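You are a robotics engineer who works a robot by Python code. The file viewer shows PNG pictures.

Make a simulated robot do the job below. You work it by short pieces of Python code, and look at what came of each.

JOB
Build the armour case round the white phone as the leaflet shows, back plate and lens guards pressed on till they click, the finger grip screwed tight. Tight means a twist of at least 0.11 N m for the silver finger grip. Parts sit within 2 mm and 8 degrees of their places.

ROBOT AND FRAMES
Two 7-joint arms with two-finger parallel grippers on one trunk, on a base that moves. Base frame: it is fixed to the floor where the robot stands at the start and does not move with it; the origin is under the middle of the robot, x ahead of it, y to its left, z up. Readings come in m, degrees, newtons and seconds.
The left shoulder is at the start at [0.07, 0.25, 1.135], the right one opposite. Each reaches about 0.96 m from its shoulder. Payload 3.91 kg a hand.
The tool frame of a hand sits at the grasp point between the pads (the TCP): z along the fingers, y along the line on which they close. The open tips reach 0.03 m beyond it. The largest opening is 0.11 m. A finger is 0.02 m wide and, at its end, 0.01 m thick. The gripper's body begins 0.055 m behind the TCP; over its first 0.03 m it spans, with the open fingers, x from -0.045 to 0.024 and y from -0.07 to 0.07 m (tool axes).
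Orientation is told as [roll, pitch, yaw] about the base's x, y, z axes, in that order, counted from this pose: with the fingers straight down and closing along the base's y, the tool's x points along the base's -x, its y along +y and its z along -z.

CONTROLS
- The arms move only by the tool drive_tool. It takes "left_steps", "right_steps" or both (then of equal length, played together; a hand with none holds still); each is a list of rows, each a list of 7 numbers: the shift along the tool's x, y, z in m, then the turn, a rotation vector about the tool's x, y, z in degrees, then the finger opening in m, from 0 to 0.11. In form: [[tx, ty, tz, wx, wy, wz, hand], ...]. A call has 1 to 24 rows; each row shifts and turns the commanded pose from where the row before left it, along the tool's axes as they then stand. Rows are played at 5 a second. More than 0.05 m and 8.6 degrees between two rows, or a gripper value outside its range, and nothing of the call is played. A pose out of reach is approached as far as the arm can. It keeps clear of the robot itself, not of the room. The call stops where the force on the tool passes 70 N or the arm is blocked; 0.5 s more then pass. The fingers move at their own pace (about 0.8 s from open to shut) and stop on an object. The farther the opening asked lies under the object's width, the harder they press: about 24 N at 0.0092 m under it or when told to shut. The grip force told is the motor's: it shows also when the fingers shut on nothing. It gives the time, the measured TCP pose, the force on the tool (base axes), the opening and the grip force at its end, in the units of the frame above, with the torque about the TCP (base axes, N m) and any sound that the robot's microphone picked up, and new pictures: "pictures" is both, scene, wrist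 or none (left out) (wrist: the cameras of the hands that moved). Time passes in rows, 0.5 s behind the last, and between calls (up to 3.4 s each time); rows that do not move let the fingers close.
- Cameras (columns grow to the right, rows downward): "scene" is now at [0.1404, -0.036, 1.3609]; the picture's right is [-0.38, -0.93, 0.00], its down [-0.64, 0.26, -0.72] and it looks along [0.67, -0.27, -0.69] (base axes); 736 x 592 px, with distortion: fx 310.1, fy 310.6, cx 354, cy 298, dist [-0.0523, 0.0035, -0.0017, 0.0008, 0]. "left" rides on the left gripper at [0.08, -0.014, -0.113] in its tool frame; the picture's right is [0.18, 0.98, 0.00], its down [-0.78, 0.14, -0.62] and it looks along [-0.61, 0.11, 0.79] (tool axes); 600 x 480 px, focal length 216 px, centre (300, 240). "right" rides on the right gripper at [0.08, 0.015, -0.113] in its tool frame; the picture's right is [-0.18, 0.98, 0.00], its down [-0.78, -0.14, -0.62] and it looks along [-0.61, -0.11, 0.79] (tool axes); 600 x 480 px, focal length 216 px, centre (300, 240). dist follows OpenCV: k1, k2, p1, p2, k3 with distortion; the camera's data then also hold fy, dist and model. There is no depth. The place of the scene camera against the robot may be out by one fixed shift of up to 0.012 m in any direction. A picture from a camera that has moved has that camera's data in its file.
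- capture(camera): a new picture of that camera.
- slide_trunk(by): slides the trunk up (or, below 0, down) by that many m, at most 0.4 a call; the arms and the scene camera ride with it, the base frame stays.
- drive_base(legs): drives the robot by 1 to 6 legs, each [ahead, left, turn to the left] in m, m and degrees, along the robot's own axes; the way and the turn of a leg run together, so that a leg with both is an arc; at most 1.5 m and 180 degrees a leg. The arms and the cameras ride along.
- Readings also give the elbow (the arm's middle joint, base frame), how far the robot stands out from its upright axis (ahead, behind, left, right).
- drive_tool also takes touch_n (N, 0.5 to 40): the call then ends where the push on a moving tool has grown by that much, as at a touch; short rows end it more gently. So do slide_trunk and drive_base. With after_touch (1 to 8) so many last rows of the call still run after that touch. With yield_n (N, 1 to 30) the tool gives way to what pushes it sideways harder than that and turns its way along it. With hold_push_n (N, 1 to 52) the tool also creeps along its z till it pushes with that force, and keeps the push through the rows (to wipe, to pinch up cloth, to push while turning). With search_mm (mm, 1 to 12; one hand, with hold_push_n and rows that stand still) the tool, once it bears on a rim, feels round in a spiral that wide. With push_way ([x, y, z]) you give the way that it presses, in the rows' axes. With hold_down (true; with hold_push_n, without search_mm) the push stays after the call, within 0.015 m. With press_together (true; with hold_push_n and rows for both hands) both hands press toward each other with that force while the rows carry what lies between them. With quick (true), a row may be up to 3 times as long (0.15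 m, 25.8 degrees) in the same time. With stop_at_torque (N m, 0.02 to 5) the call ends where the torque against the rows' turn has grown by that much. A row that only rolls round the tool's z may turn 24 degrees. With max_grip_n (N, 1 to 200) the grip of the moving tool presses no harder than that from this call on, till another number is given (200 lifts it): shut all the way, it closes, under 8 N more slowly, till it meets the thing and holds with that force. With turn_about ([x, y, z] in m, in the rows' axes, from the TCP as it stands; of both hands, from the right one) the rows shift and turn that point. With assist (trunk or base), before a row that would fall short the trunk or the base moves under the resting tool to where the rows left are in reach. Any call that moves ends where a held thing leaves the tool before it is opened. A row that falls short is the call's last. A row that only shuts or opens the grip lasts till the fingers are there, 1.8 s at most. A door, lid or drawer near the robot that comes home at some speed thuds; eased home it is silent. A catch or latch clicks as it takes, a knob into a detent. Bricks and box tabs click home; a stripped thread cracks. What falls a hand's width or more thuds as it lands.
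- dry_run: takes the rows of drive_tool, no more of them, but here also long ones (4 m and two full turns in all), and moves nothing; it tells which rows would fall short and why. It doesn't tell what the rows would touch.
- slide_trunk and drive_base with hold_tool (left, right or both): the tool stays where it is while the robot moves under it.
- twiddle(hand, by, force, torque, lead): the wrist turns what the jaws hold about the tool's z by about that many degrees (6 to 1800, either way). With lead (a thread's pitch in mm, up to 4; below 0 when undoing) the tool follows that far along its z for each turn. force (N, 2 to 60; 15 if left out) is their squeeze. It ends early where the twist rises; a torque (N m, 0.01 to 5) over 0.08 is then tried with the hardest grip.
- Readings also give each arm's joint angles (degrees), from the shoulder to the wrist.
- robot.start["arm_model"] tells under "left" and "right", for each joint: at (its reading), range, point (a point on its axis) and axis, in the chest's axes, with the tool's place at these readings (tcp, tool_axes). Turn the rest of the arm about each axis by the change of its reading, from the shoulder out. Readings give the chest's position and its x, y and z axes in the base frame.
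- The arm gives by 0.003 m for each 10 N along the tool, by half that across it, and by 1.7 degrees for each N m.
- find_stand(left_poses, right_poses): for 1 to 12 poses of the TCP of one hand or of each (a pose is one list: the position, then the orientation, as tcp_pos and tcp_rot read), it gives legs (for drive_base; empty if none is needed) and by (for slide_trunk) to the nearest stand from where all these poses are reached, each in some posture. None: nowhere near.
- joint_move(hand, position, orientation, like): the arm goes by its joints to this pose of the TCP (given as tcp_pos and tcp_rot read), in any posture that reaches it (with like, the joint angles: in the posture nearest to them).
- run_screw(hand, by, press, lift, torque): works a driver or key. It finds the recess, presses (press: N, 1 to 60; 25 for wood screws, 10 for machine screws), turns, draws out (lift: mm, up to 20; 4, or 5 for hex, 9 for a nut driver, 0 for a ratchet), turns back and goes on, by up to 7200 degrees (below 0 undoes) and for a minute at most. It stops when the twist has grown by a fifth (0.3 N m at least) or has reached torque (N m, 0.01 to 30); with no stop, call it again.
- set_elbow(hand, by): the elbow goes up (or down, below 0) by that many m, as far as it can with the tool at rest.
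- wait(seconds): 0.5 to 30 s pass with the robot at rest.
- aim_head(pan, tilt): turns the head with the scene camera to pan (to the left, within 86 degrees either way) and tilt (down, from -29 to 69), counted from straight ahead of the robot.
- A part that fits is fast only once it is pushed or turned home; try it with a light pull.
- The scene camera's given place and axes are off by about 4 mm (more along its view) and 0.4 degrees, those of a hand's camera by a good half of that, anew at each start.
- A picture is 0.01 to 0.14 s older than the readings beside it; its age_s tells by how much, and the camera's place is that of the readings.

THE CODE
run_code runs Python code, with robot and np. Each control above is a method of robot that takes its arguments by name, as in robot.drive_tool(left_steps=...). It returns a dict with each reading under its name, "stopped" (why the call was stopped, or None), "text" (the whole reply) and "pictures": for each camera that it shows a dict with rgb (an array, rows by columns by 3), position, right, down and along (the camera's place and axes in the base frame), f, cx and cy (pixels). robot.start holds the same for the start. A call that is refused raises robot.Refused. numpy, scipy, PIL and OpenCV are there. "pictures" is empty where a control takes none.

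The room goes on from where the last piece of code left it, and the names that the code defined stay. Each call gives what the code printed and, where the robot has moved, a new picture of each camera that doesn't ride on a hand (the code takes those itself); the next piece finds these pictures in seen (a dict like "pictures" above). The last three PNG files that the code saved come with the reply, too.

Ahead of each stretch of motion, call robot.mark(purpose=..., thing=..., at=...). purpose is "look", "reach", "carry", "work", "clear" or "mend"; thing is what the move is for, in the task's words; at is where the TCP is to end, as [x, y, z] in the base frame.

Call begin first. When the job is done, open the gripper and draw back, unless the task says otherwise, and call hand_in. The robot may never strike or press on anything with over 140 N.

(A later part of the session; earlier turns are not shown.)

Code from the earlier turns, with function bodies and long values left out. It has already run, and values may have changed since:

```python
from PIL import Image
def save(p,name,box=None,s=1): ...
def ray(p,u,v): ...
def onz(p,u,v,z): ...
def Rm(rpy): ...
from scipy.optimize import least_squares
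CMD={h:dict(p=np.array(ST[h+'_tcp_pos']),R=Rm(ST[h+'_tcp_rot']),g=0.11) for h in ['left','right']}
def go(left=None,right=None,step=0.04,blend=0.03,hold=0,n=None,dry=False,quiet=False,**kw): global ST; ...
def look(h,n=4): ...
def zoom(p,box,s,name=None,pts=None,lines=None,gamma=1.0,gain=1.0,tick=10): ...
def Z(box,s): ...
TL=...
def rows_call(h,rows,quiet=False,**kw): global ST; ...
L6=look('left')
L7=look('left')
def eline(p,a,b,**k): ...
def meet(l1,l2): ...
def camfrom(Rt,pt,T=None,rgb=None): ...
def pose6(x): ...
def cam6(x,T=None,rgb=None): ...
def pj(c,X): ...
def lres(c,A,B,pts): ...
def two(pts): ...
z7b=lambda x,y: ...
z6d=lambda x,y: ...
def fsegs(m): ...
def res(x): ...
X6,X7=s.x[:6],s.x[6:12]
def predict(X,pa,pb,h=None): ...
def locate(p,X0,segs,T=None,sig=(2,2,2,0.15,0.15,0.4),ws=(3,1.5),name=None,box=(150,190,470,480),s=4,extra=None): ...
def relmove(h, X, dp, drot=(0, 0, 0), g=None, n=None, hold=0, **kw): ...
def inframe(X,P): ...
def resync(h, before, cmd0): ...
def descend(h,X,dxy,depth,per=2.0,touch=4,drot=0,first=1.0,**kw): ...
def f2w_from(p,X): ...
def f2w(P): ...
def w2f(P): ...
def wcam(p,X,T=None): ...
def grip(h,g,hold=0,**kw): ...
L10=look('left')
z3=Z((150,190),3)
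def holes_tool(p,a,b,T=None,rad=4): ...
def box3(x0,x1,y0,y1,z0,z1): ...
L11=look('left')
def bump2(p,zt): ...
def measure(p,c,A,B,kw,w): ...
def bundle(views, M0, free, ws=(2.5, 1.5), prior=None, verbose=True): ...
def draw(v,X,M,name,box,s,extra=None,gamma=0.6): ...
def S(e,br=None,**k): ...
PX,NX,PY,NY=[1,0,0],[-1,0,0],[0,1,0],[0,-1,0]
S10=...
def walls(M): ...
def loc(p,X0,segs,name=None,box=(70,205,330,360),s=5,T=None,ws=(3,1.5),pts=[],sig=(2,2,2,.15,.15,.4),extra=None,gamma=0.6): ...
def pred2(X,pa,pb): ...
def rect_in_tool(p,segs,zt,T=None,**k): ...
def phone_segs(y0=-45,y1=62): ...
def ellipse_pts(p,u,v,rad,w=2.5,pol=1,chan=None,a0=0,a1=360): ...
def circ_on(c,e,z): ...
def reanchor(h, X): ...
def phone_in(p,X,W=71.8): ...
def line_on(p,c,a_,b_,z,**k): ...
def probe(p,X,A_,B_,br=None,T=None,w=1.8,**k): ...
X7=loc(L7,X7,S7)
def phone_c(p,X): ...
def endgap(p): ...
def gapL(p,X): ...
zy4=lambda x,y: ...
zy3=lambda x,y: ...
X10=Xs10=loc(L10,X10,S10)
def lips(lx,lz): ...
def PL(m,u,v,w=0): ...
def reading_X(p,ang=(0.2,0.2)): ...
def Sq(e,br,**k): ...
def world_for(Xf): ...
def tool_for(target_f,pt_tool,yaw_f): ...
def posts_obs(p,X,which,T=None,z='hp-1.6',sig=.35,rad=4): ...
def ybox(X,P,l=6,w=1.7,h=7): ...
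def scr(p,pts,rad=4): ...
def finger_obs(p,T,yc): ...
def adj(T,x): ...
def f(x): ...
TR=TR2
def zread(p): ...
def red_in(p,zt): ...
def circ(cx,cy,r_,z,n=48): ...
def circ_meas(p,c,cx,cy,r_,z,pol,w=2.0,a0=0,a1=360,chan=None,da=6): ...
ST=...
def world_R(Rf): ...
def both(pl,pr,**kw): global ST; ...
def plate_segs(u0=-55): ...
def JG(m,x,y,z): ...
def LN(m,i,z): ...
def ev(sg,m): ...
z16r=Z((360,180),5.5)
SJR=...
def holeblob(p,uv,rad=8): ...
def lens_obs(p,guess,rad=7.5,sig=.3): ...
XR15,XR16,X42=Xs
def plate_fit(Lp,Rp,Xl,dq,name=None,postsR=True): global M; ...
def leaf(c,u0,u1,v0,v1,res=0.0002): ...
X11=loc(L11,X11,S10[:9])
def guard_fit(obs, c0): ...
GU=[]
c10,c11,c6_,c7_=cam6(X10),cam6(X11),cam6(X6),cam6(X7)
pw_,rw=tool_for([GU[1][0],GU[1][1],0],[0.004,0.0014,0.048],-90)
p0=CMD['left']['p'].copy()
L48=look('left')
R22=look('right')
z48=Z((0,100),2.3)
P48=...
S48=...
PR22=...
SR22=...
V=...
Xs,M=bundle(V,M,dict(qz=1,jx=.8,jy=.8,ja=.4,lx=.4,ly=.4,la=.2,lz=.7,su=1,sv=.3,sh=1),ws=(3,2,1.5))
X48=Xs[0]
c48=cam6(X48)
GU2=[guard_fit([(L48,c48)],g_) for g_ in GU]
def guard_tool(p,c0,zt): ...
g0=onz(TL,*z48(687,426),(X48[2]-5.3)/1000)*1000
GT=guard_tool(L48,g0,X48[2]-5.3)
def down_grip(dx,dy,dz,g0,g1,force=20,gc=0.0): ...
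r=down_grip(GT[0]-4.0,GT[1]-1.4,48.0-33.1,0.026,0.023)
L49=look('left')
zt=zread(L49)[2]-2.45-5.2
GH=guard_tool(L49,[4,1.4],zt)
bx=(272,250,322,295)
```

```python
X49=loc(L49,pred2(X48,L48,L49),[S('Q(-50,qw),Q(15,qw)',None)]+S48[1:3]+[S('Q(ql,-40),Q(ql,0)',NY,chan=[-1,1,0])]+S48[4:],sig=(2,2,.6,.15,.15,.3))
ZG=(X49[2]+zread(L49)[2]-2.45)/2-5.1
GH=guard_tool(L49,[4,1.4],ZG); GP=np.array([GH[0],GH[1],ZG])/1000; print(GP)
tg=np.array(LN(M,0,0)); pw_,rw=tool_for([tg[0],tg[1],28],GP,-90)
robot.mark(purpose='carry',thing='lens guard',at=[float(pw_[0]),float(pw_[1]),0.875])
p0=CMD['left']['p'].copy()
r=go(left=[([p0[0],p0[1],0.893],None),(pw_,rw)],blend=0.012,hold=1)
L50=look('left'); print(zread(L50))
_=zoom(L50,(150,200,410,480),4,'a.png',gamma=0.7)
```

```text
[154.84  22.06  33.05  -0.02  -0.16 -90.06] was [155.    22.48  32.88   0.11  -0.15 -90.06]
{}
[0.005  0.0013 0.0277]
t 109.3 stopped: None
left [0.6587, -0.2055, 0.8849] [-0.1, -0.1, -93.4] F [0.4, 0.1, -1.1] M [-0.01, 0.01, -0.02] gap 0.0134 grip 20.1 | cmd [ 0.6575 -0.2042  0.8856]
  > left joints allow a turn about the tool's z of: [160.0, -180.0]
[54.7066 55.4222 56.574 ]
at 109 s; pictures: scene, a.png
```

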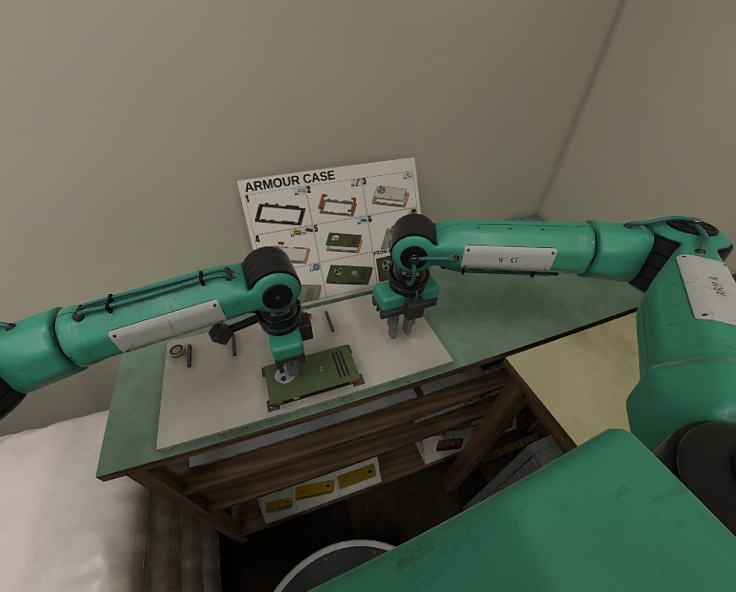

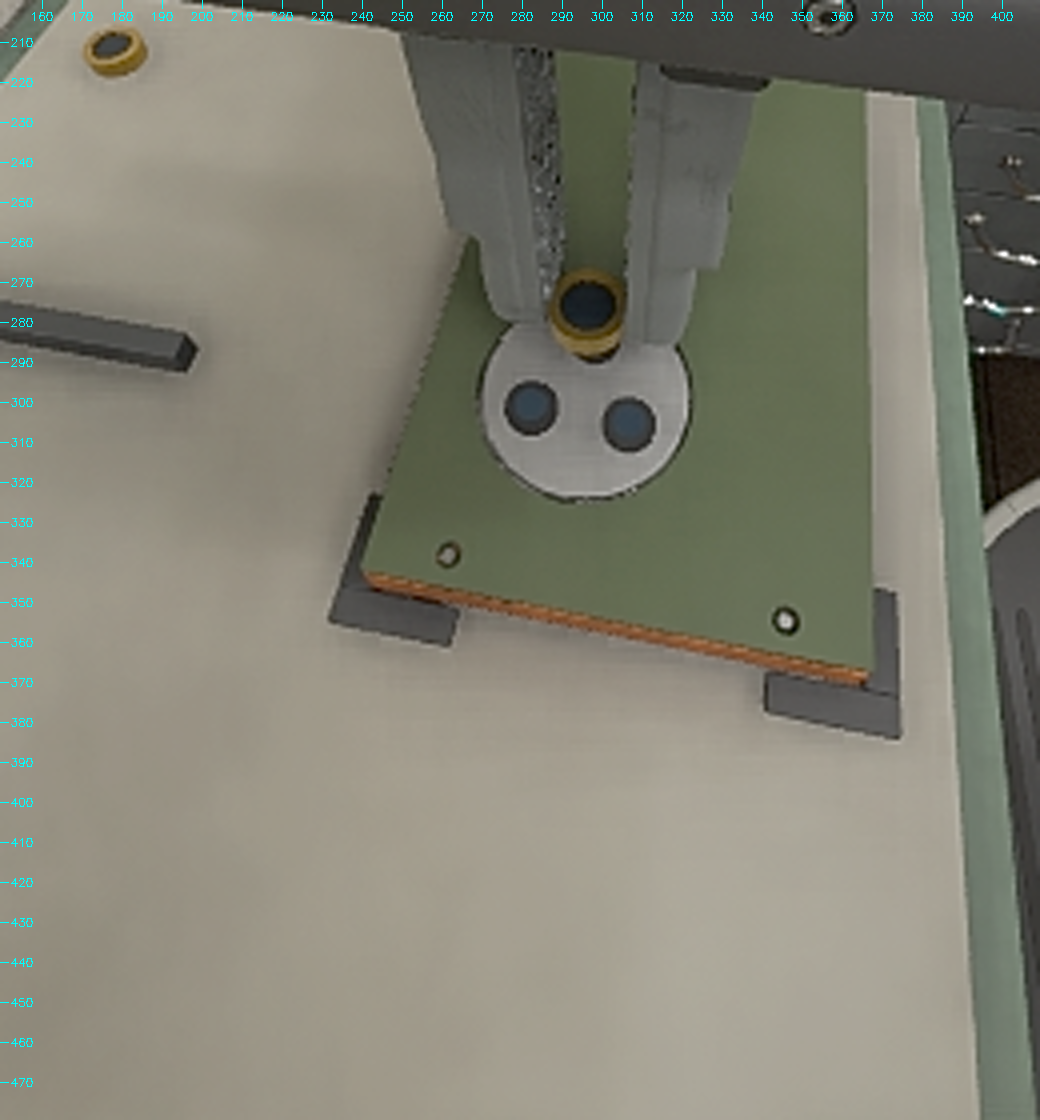

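```python
M.update(qz=12.8,lz=14.6)
def post_ring(p,c,sx,sy):
    P=PL(M,sy*M['ph'],-sx*28.2); x=P[:2]
    for w in (2.5,1.5): x=circ_on(c,circ_meas(p,c,x[0],x[1],2.1,P[2],1,w=w,da=12),P[2]/1000)[:2]
    return (f'Q({sy}*ph,{-sx*28.2})',pj(c,[x[0],x[1],P[2]])[0],.25)
def lens_xy(p,c,i,a0=0,a1=360):
    x=np.array(LN(M,i,0))[:2]
    for w in (3,1.5): o=circ_on(c,circ_meas(p,c,x[0],x[1],5.3,13.4,1,w=w,a0=a0,a1=a1),0.0134); x=o[:2]
    return o
z50=Z((150,200),4)
S50=[S('Q(-40,qw),Q(68,qw)',NX),S('Q(25,-qw),Q(68,-qw)',PX),S('Q(ql,-40),Q(ql,40)',NY,chan=[-1,1,0],sig=.25)]
Xi=loc(L50,reading_X(L50,(0.1,0.2)),[],pts=[('Q(ph,-28.2)',z50(448,553),.4),('Q(ph,28.2)',z50(785,621),.4)],sig=(3,3,.5,.15,.15,.3))
def case_loc(p,Xi,segs,posts,zs=0.4):
    Xi=np.array(Xi); Xi[2]=zread(p)[2]-2.35
    Xi1=bundle([dict(p=p,X=Xi,segs=segs,sig=(2,2,zs,.15,.15,.3))],M,{},ws=(3.5,2),verbose=False)[0][0]
    c=cam6(Xi1); return loc(p,np.r_[Xi1[:2],Xi[2:]],segs,pts=[post_ring(p,c,*q) for q in posts],sig=(2,2,zs,.15,.15,.3))
X50=case_loc(L50,Xi,S50,[(1,1),(-1,1)])
c=cam6(X50); l1,l2=lens_xy(L50,c,1),lens_xy(L50,c,2); print(l1,l2,LN(M,1,0),LN(M,2,0))
GH=guard_tool(L50,GH,ZG); GP=np.array([GH[0],GH[1],ZG])/1000
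tg=(l1[:2]+l2[:2])/2+[-0.05,-15.83]; g_=inframe(X50,GP); print(GP,g_,tg)
```

```text
[ 10.8   32.89  55.05   0.09   0.2  -89.9 ] was [ 10.63  32.66  55.06   0.1    0.2  -90.07]
{}
pts [-0.1  0.5  0.1 -0.4]
[ 10.63  32.65  54.73   0.07   0.2  -90.03] was [ 10.57  32.61  54.22   0.09   0.2  -89.9 ]
{}
pts [-1.4  0.1 -0.5  0.6]
[19.9119 53.4149  5.1817  0.1416] [ 1.6341 53.416   5.1465  0.1428] [np.float64(20.01400632296813), np.float64(53.5882764473827), 0] [np.float64(1.7409006872796002), np.float64(53.62159951699113), 0]
[0.005  0.0014 0.0277] [12.0275 37.7656 27.0099] [10.723  37.5855]
at 109 s; pictures: none, as the robot has not moved
```

```python
r=relmove('left',X50,[tg[0]-g_[0],tg[1]-g_[1],21.3-g_[2]],n=2,hold=2)
L51=look('left'); X51=case_loc(L51,pred2(X50,L50,L51),S50,[(1,1),(-1,1)])
c=cam6(X51); l1,l2=lens_xy(L51,c,1),lens_xy(L51,c,2); print(l1,l2)
tg=(l1[:2]+l2[:2])/2+[-0.05,-15.83]; g_=inframe(X51,GP); print(g_,tg)
```

```text
t 110.2 stopped: None
left [0.6573, -0.2062, 0.8798] [-0.1, -0.2, -93.4] F [-0.1, -0.1, 0.5] M [0.01, 0.0, 0.0] gap 0.0134 grip 20.4 | cmd [ 0.6561 -0.2043  0.8799]
  > left_mean force: [0.21, 0.24, 0.54]
  > right_mean force: [-0.1, -0.1, -0.24]
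  > left joints allow a turn about the tool's z of: [160.0, -180.0]
[  9.26  32.3   49.47   0.11   0.07 -90.05] was [  9.22  32.24  48.86   0.13   0.06 -90.16]
{}
pts [-1.1  0.3 -0.4  0.4]
[19.9973 53.3677  5.1729  0.1753] [ 1.6573 53.3601  5.1345  0.1545]
[10.6855 37.3504 21.7402] [10.7773 37.5339]
at 110 s; pictures: scene
```

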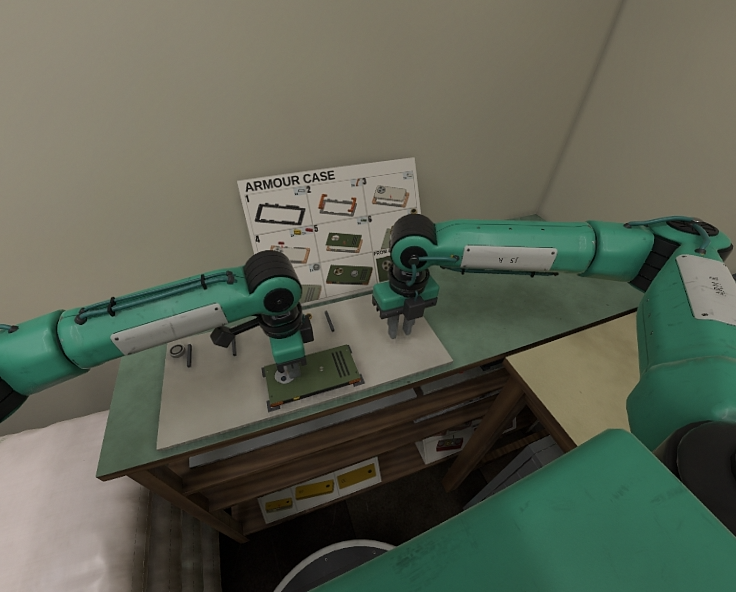

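```python
robot.mark(purpose='work',thing='lens guard',at=[0.657,-0.205,0.875])
r=descend('left',X51,[tg[0]-g_[0],tg[1]-g_[1]],9,per=1.0,touch=9,first=0.6)
L52=look('left'); X52=case_loc(L52,pred2(X51,L51,L52),S50,[(1,1),(-1,1)])
c=cam6(X52); l1,l2=lens_xy(L52,c,1),lens_xy(L52,c,2); print(l1,l2)
tg=(l1[:2]+l2[:2])/2+[-0.05,-15.83]; g_=inframe(X52,GP); print(g_,tg,guard_tool(L52,GH,ZG))
_=zoom(L52,(255,250,340,325),11,'a.png',gamma=0.7)
```

```text
t 112.6 stopped: stopped in row 10 (left hand): the force on the tool changed by as much as was asked; the commanded pose now lies on the row's line, as far along as the tool got
left [0.6568, -0.206, 0.8751] [-0.1, -0.2, -93.5] F [2.0, 0.6, -0.6] M [0.05, -0.02, 0.02] gap 0.0134 grip 20.1 | cmd [ 0.6561 -0.2043  0.8799]
  > left joints allow a turn about the tool's z of: [160.0, -180.0]
  > heard: snap
  > stopped in row 10 (left hand): the force on the tool changed by as much as was asked; the commanded pose now lies on the row's line, as far along as the tool got
[  9.18  32.24  45.55   0.04   0.05 -90.25] was [  9.11  32.13  45.09   0.06   0.07 -89.98]
{}
pts [-1.3  0.7 -0.5  0.5]
[19.8449 52.6325  5.2074  0.1698] [ 1.5132 52.5948  5.1733  0.1652]
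[10.581  37.2833 17.8251] [10.6291 36.7836] [4.7879 1.4033 5.154  0.1083]
at 113 s; pictures: scene, a.png
```

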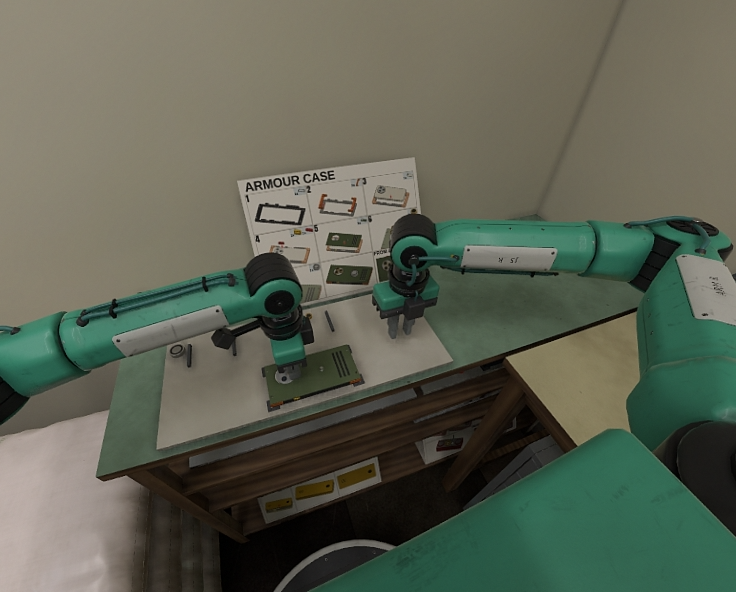

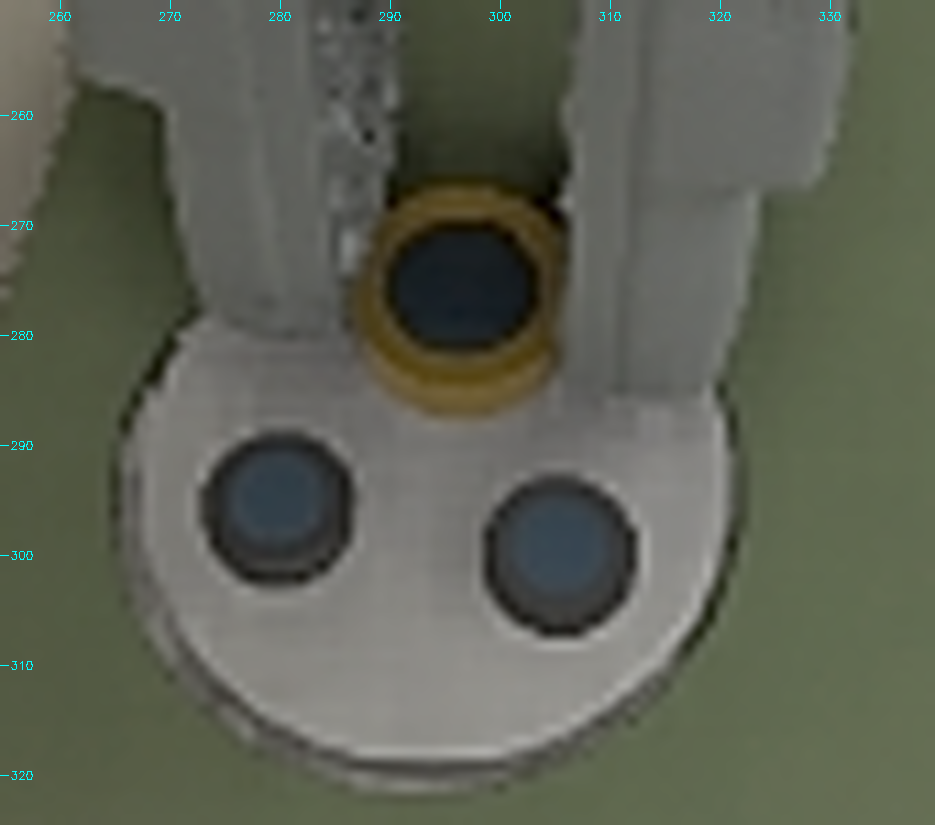

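```python
L53=look('left'); R23=look('right')
save(L53,'a.png',s=2); save(R23,'b.png',s=2); zoom(L53,(230,190,370,300),7,'c.png')
```

```text
at 113 s; pictures: a.png, b.png, c.png
```

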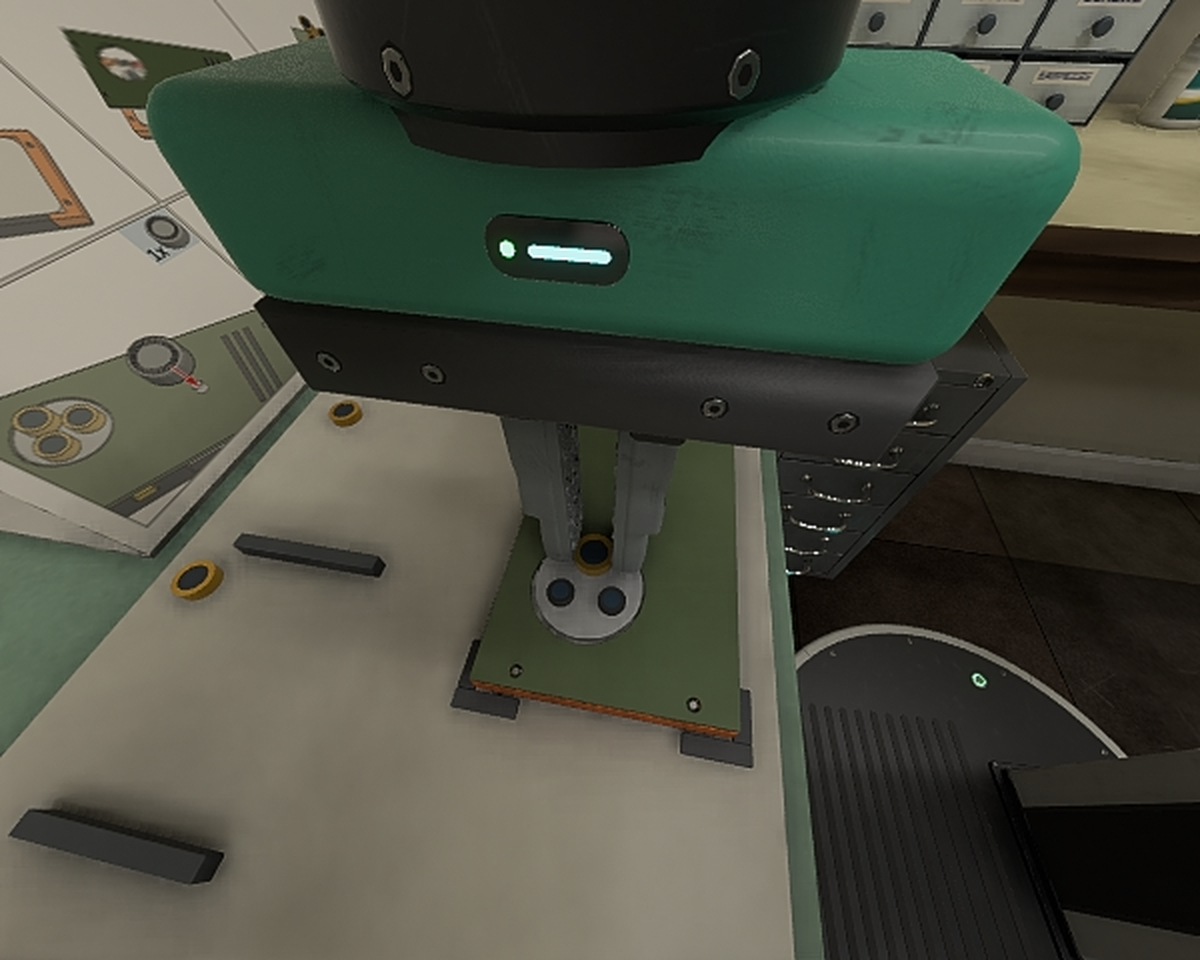

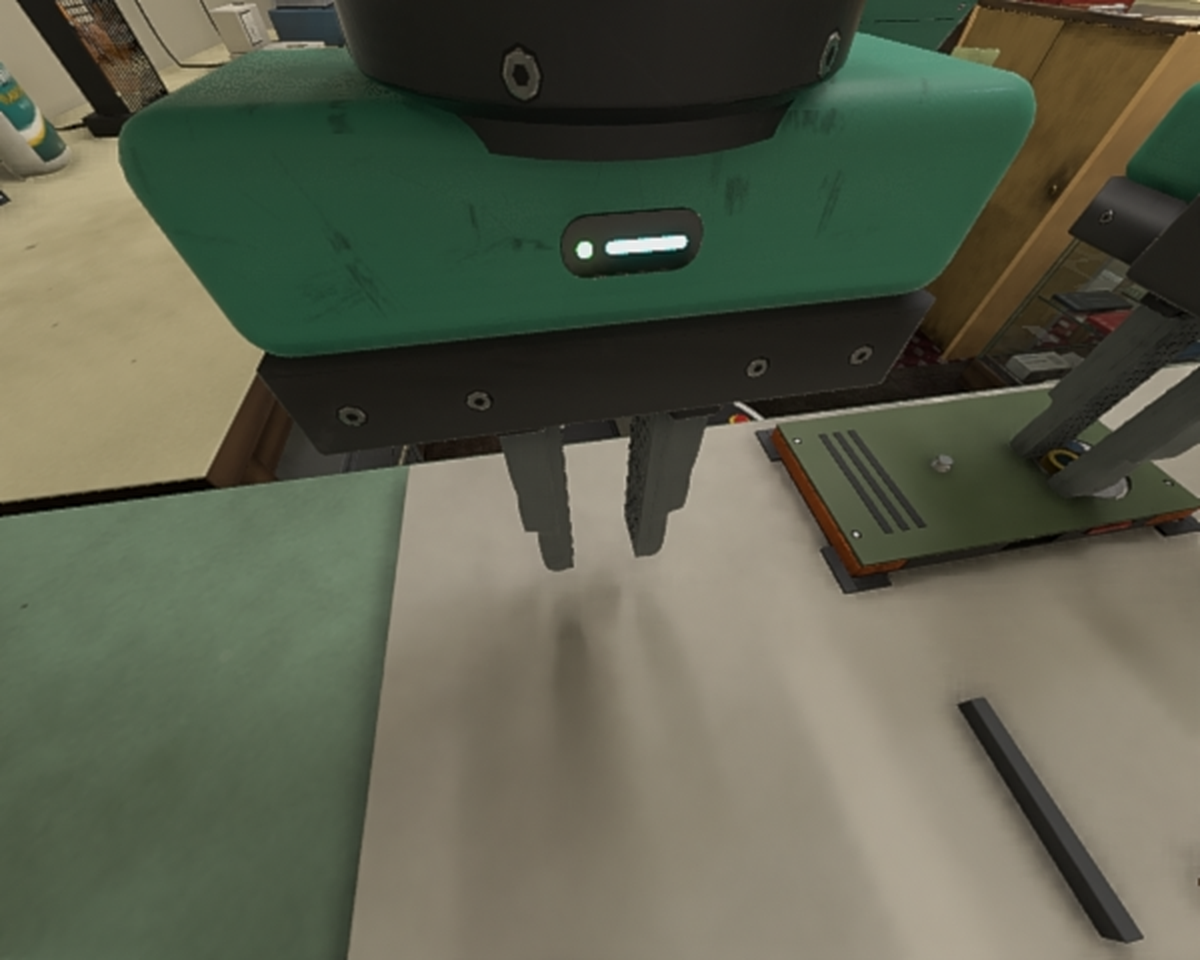

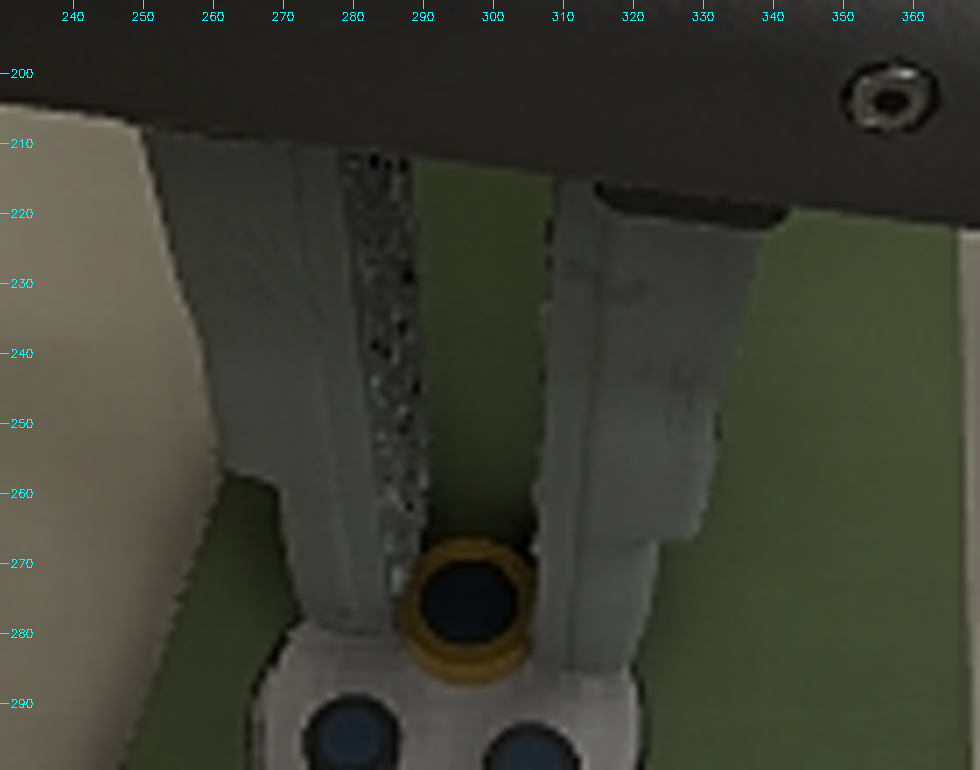

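```python
print(ST['left_ft_force'], zread(L53))
robot.mark(purpose='work',thing='first lens guard (light pull to check it)',at=[float(x) for x in CMD['left']['p']+[0,0,0.0012]])
r=rows_call('left',[[0,0,-0.0012,0,0,0,0]]+[[0,0,0,0,0,0,0]]*4)
L54=look('left'); print(zread(L54))
print(guard_tool(L53,[4.5,1.4],28.0),guard_tool(L54,[4.5,1.4],28.0))
a=zoom(L53,(255,255,335,325),7); b=zoom(L54,(255,255,335,325),7); Image.fromarray(np.hstack([a,b])).save('a.png')
```

```text
[2.0, 0.6, -0.6] [44.9066 46.6623 47.4446]
t 113.7 stopped: None
left [0.6572, -0.2056, 0.8755] [-0.1, -0.2, -93.5] F [-0.1, -0.1, -2.4] M [0.0, 0.01, -0.02] gap 0.0134 grip 20.4 | cmd [ 0.6562 -0.2041  0.8774]
  > left_mean force: [-0.21, 0.17, -1.87]
  > right_mean force: [-0.07, -0.11, 0.08]
  > left joints allow a turn about the tool's z of: [160.0, -180.0]
[45.3066 47.0623 47.5049]
[4.6393 1.4273 5.1691 0.1071] [4.6476 1.4268 5.1612 0.1076]
at 114 s; pictures: scene, a.png
```

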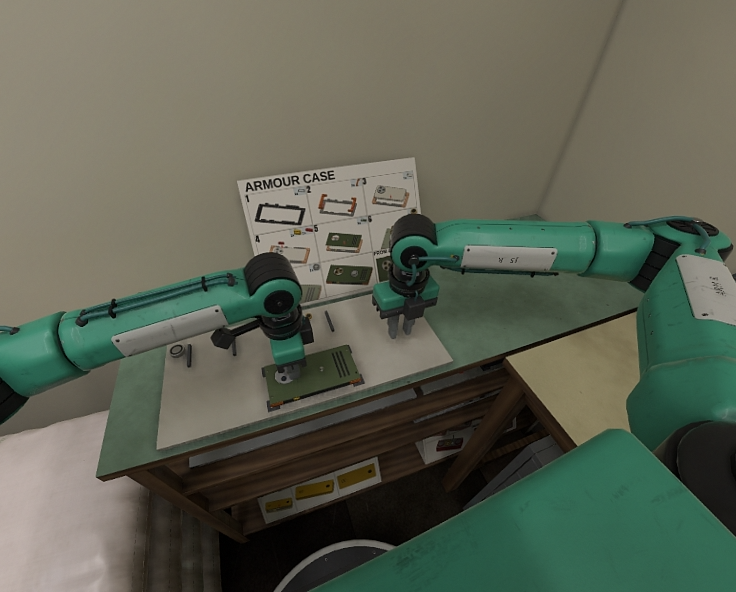

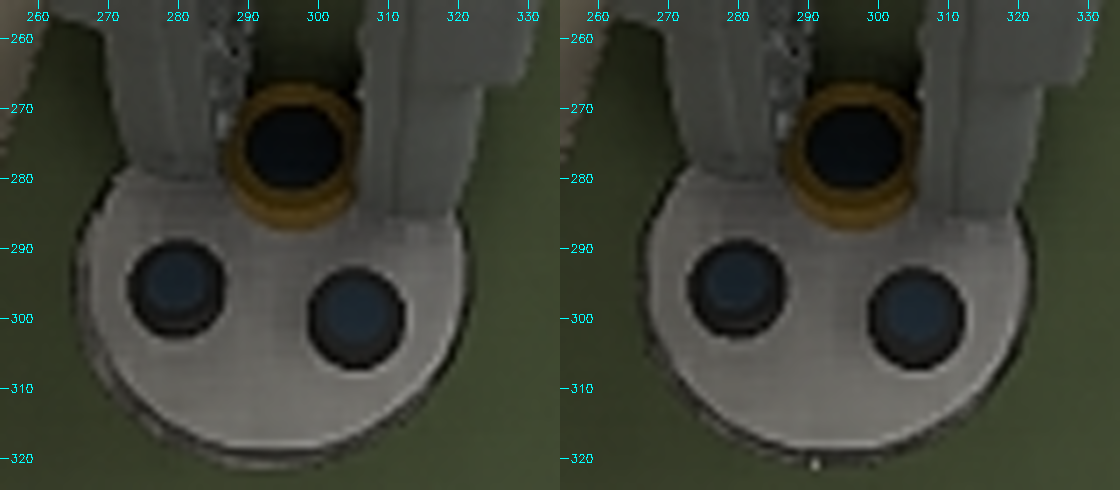

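```python
p0=CMD['left']['p'].copy()
robot.mark(purpose='clear',thing='first lens guard',at=[float(p0[0]),float(p0[1]),0.895])
r=rows_call('left',[[0,0,0.0008,0,0,0,0],[0,0,0,0,0,0,0.022]])
pos,rpy=tool_for([155.4,-28,0],[-0.004,0.0014,0.048],-30)
print(pos,rpy)
way=[([p0[0],p0[1],0.895],None,0.022),([pos[0]-0.03,pos[1]+0.014,0.893],[0,0,rpy[2]-8],0.026),(pos,rpy,0.026)]
go(left=way,blend=0.012,hold=1,dry=True)
L55=look('left')
X55=case_loc(L55,pred2(X52,L52,L55),S50,[(1,1),(-1,1)]); c=cam6(X55)
print([lens_xy(L55,c,i) for i in (1,2)])
zoom(L55,(240,240,350,335),8,'a.png')
```

```text
t 114.4 stopped: None
left [0.6568, -0.2055, 0.8759] [-0.1, -0.1, -93.4] F [0.0, -0.8, 0.2] M [-0.03, 0.0, -0.01] gap 0.0222 grip 0.1 | cmd [ 0.6562 -0.2041  0.8766]
  > left joints allow a turn about the tool's z of: [160.0, -180.0]
[ 0.7955 -0.2708  0.8779] [0, 0, np.float64(-33.47788286581118)]
11 every row is in reach
[  9.48  32.79  45.7    0.01   0.15 -90.31] was [  9.44  32.72  45.2    0.03   0.16 -90.25]
{}
pts [-0.9  0.4 -0.4  0.6]
[array([19.8288, 52.9412,  5.1938,  0.1473]), array([ 1.5658, 52.8182,  5.1825,  0.1673])]
at 114 s; pictures: scene, a.png
```

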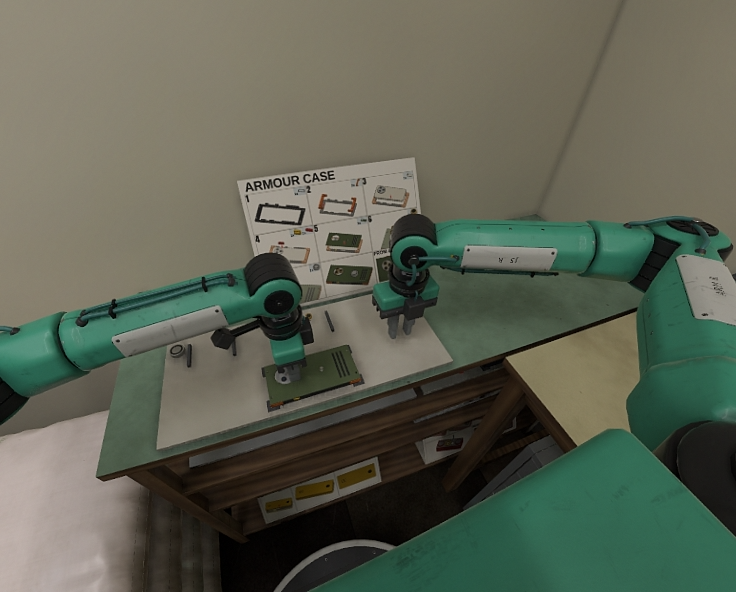

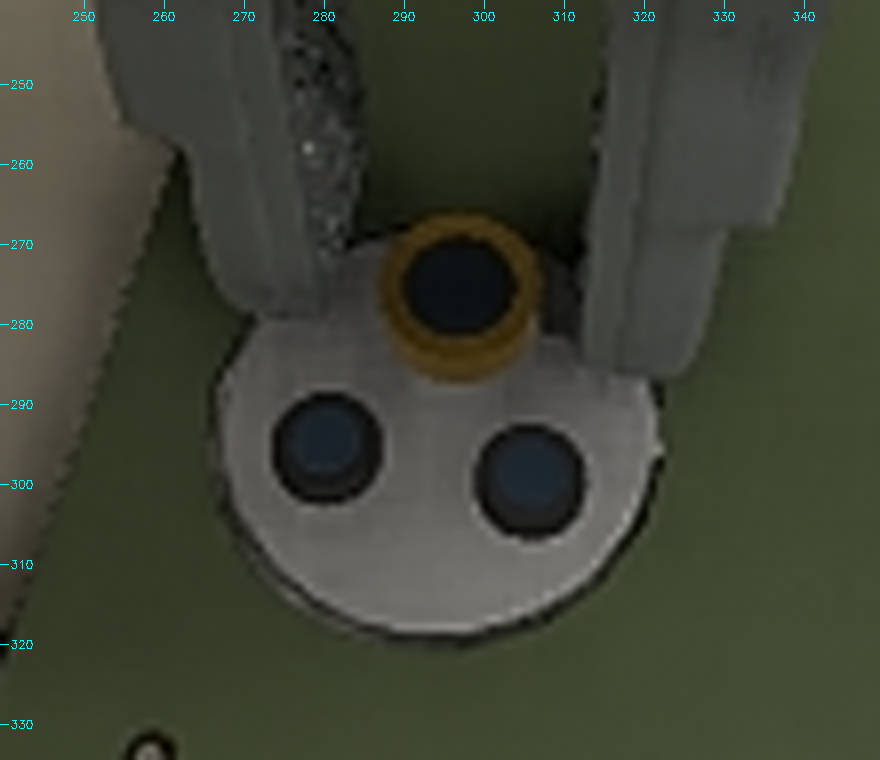

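```python
M['lx'],M['ly']=10.7,47.6
c=cam6(X55)
for uv in [(76,277),(152,190),(0,258),(70,270)]:
    print(uv,np.round(f2w(onz(c,*uv,-0.002)*1000),3))
sc=look('scene')
zoom(sc,(225,145,445,345),5,'a.png',tick=20); zoom(L55,(0,100,200,320),5,'b.png',tick=20)
```

```text
(76, 277) [ 0.843 -0.188  0.828]
(152, 190) [ 0.839 -0.301  0.828]
(0, 258) [ 0.924 -0.198  0.828]
(70, 270) [ 0.853 -0.194  0.828]
at 114 s; pictures: a.png, b.png
```

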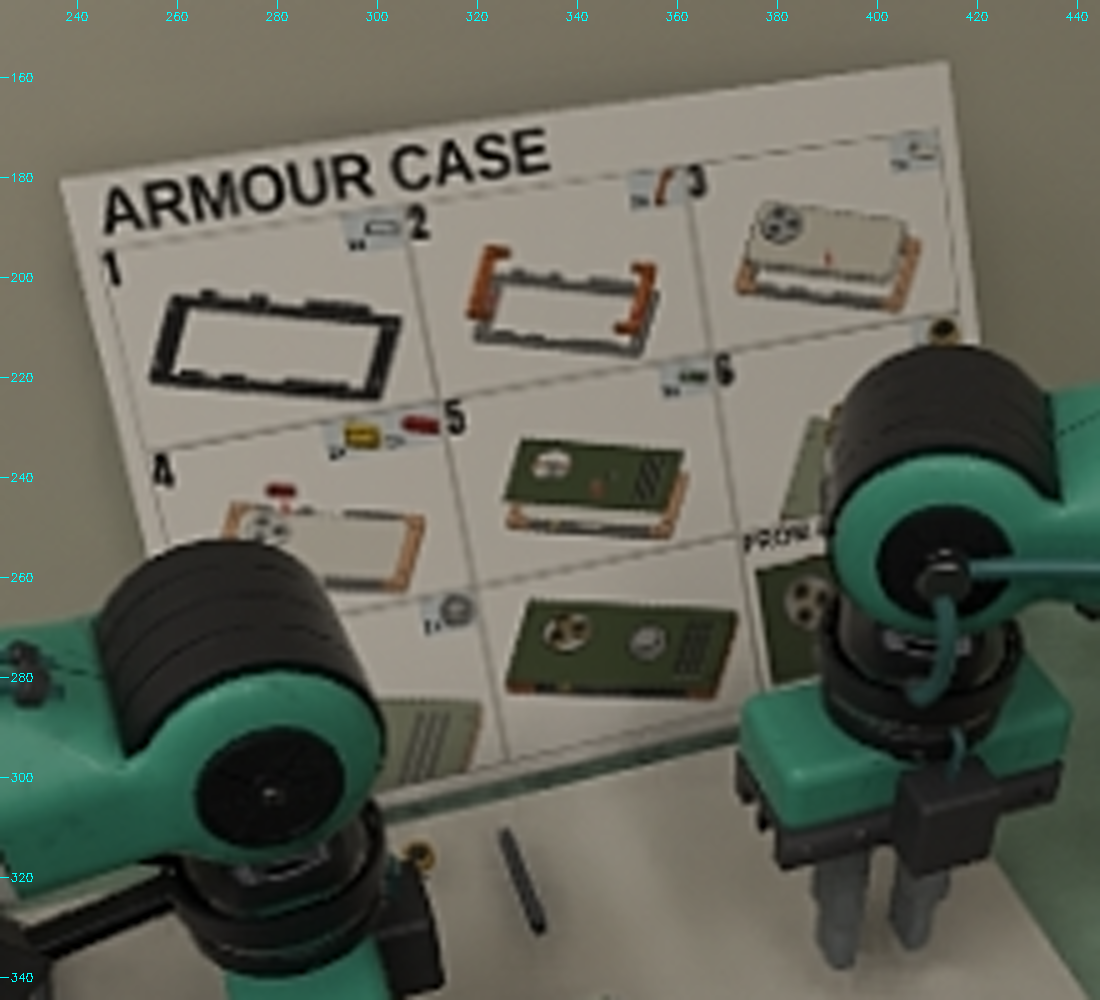

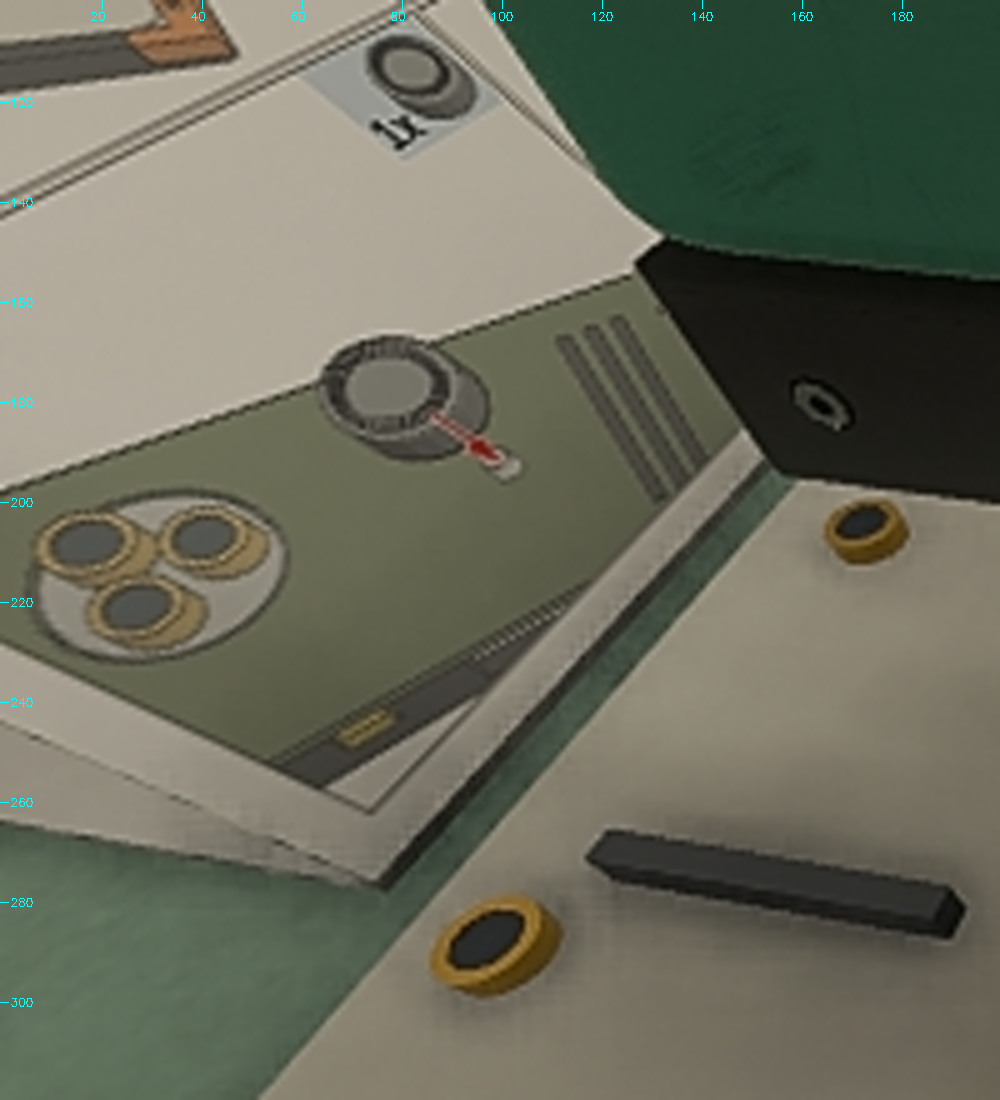

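```python
def tri(rs):
    A=sum(np.eye(3)-np.outer(d,d) for o,d in rs); b=sum((np.eye(3)-np.outer(d,d))@o for o,d in rs); P=np.linalg.solve(A,b)
    return P,[float(np.linalg.norm(np.cross(P-o,d))) for o,d in rs]
P1,e=tri([ray(sc,315.8,266.6),ray(L55,84,114.5)]); print(P1,e)
P2,e=tri([ray(sc,305.5,262.6),ray(L55,47,110.5)]); print(P2,e)
A_=np.array([0.843,-0.188,0.830]); B_=np.array([0.837,-0.301,0.830])
nL=np.cross(B_-A_,P1-A_); nL/=np.linalg.norm(nL); nL*=np.sign(nL[2]); print(nL,(P2-A_)@nL)
def leaf_clear(pos,rpy):
    R=Rm(rpy); pts=[[x,y,z] for x in (-0.045,0.024) for y,z in ((-0.07,-0.055),(0.07,-0.055))]+[[x,y,-0.085] for x in (-0.035,0.035) for y in (-0.1,0.1)]+[[0.1,y,-0.095] for y in(-0.04,0.01)]
    P=np.array(pts)@R.T+pos
    return np.round((P-A_)@nL,3),np.round(P[:,1],3)
print(leaf_clear(pos-[0,0,0.015],rpy))
p2,r2=tool_for([162.3,68,0],[0.004,0.0014,0.033],30); print(leaf_clear(p2,r2))
```

```text
[ 0.885  -0.3226  0.8993] [0.0017575568204449207, 0.0017575568204450086]
[ 0.8943 -0.3013  0.9107] [0.0020624326802710924, 0.002062432680271006]
[-0.8148  0.0433  0.5781] -7.751915190662045e-05
(array([0.083, 0.025, 0.132, 0.074, 0.12 , 0.037, 0.169, 0.087, 0.196, 0.175]), array([-0.354, -0.237, -0.316, -0.199, -0.374, -0.207, -0.335, -0.168, -0.249, -0.207]))
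(array([0.014, 0.07 , 0.063, 0.119, 0.026, 0.107, 0.076, 0.157, 0.152, 0.172]), array([-0.217, -0.092, -0.248, -0.123, -0.249, -0.07 , -0.28 , -0.101, -0.255, -0.211]))
at 114 s; pictures: none, as the robot has not moved
```

```python
robot.mark(purpose='reach',thing='second lens guard',at=[float(pos[0]),float(pos[1]),float(pos[2]-0.015)])
r=go(left=way,blend=0.012,hold=1)
L56=look('left'); Xz=zread(L56)[2]-2.35; print(zread(L56),Xz)
save(L56,'a.png',s=2)
zoom(L56,(250,235,350,305),9,'b.png',lines=[pj(TL,circ(-4,1.4,5.2,Xz-5.3))])
```

```text
t 117.0 stopped: None
left [0.7973, -0.2707, 0.877] [-0.3, -0.1, -33.5] F [0.7, -0.5, -0.5] M [-0.01, -0.01, -0.01] gap 0.0253 grip 0.0 | cmd [ 0.7955 -0.2708  0.8779]
  > left joints allow a turn about the tool's z of: [200.0, -140.0]
[46.8066 47.3747 49.3334] 46.98337162130613
at 117 s; pictures: scene, a.png, b.png
```

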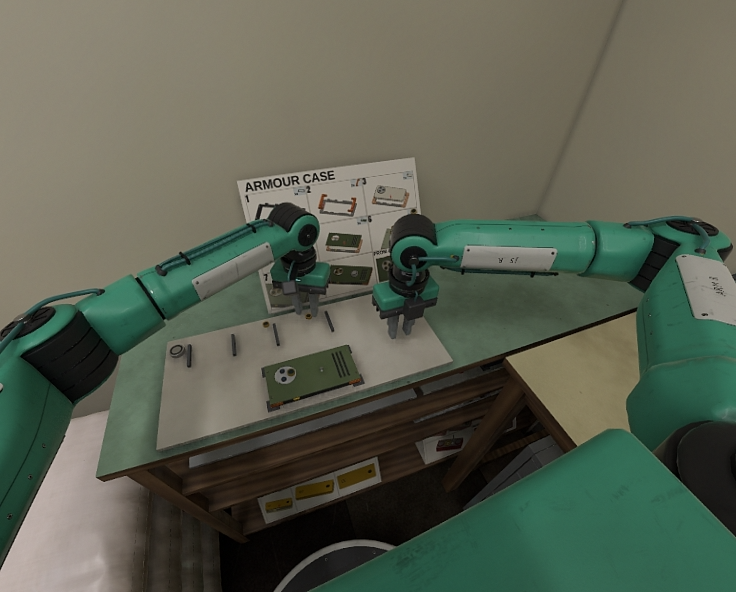

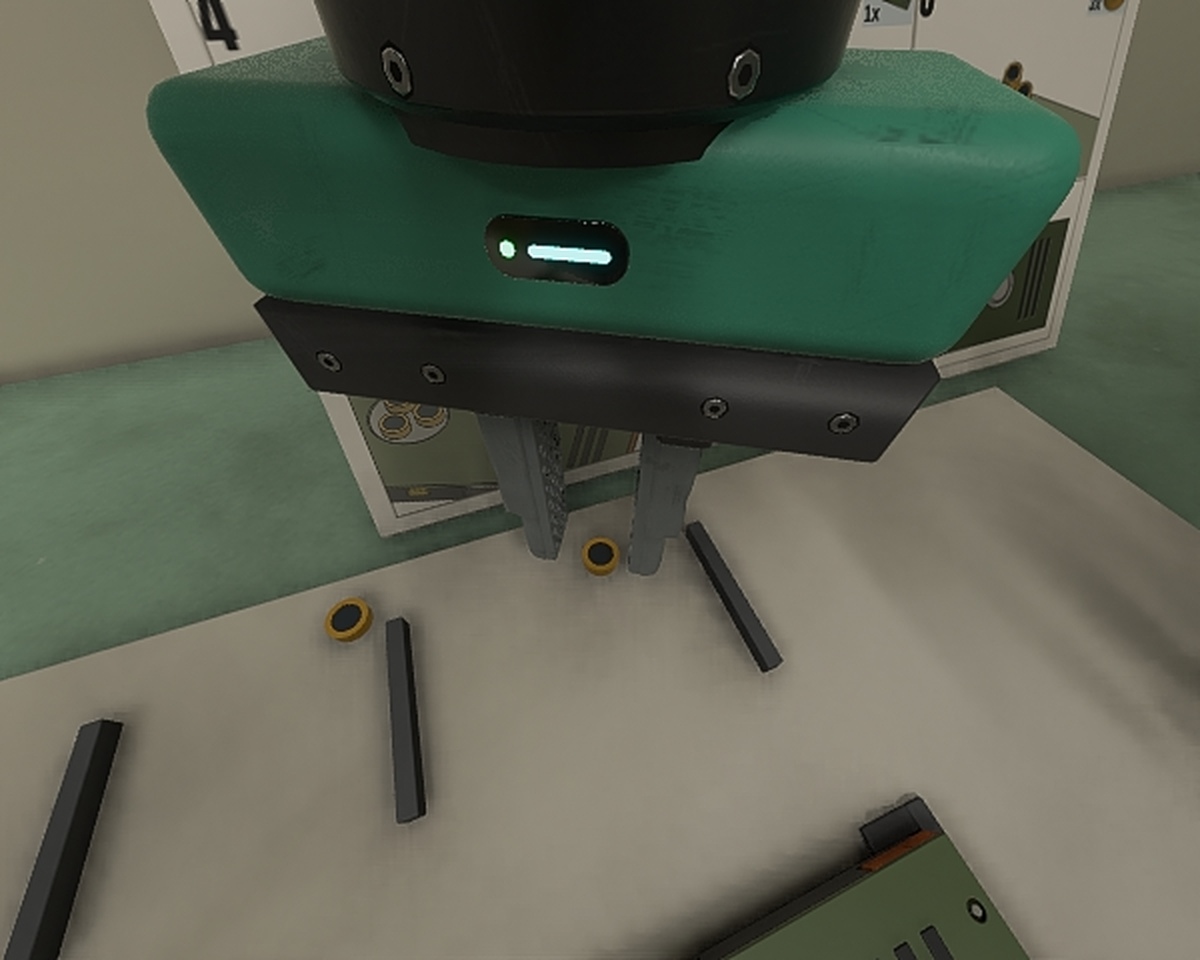

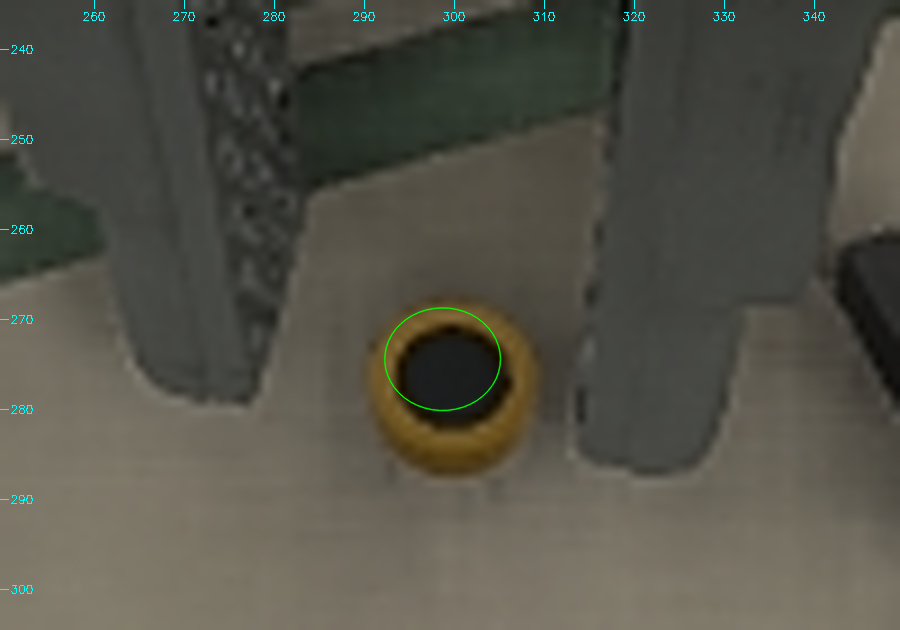

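```python
GT=guard_tool(L56,[-2.2,0.5],Xz-5.3); print(GT)
X56=reading_X(L56,(0.1,0.2)); X56[2]=Xz
r=down_grip(GT[0]+3.8,GT[1]-1.4,Xz-33.1,0.026,0.023)
L57=look('left'); Xz=zread(L57)[2]-2.35; print(zread(L57),Xz)
ZG=Xz-5.1; GH=guard_tool(L57,[-3.8,1.4],ZG); print(GH)
zoom(L57,(250,225,350,295),9,'b.png',lines=[pj(TL,circ(GH[0],GH[1],5.2,ZG))],gamma=0.7)
```

```text
[-2.3315  0.1679  5.2039  0.1319]
t 119.1 stopped: None
left [0.7931, -0.2722, 0.863] [-0.2, -0.3, -33.5] F [0.5, 0.4, -0.8] M [0.01, -0.05, 0.05] gap 0.0132 grip 16.4 | cmd [ 0.7936 -0.271   0.864 ]
  > left_mean force: [0.21, 0.05, -0.03]
  > right_mean force: [0.04, 0.09, -0.06]
  > left joints allow a turn about the tool's z of: [200.0, -140.0]
[32.8066 33.7789 36.6301] 34.28007888306174
[-6.0178  1.3689  5.1418  0.116 ]
at 119 s; pictures: scene, b.png
```

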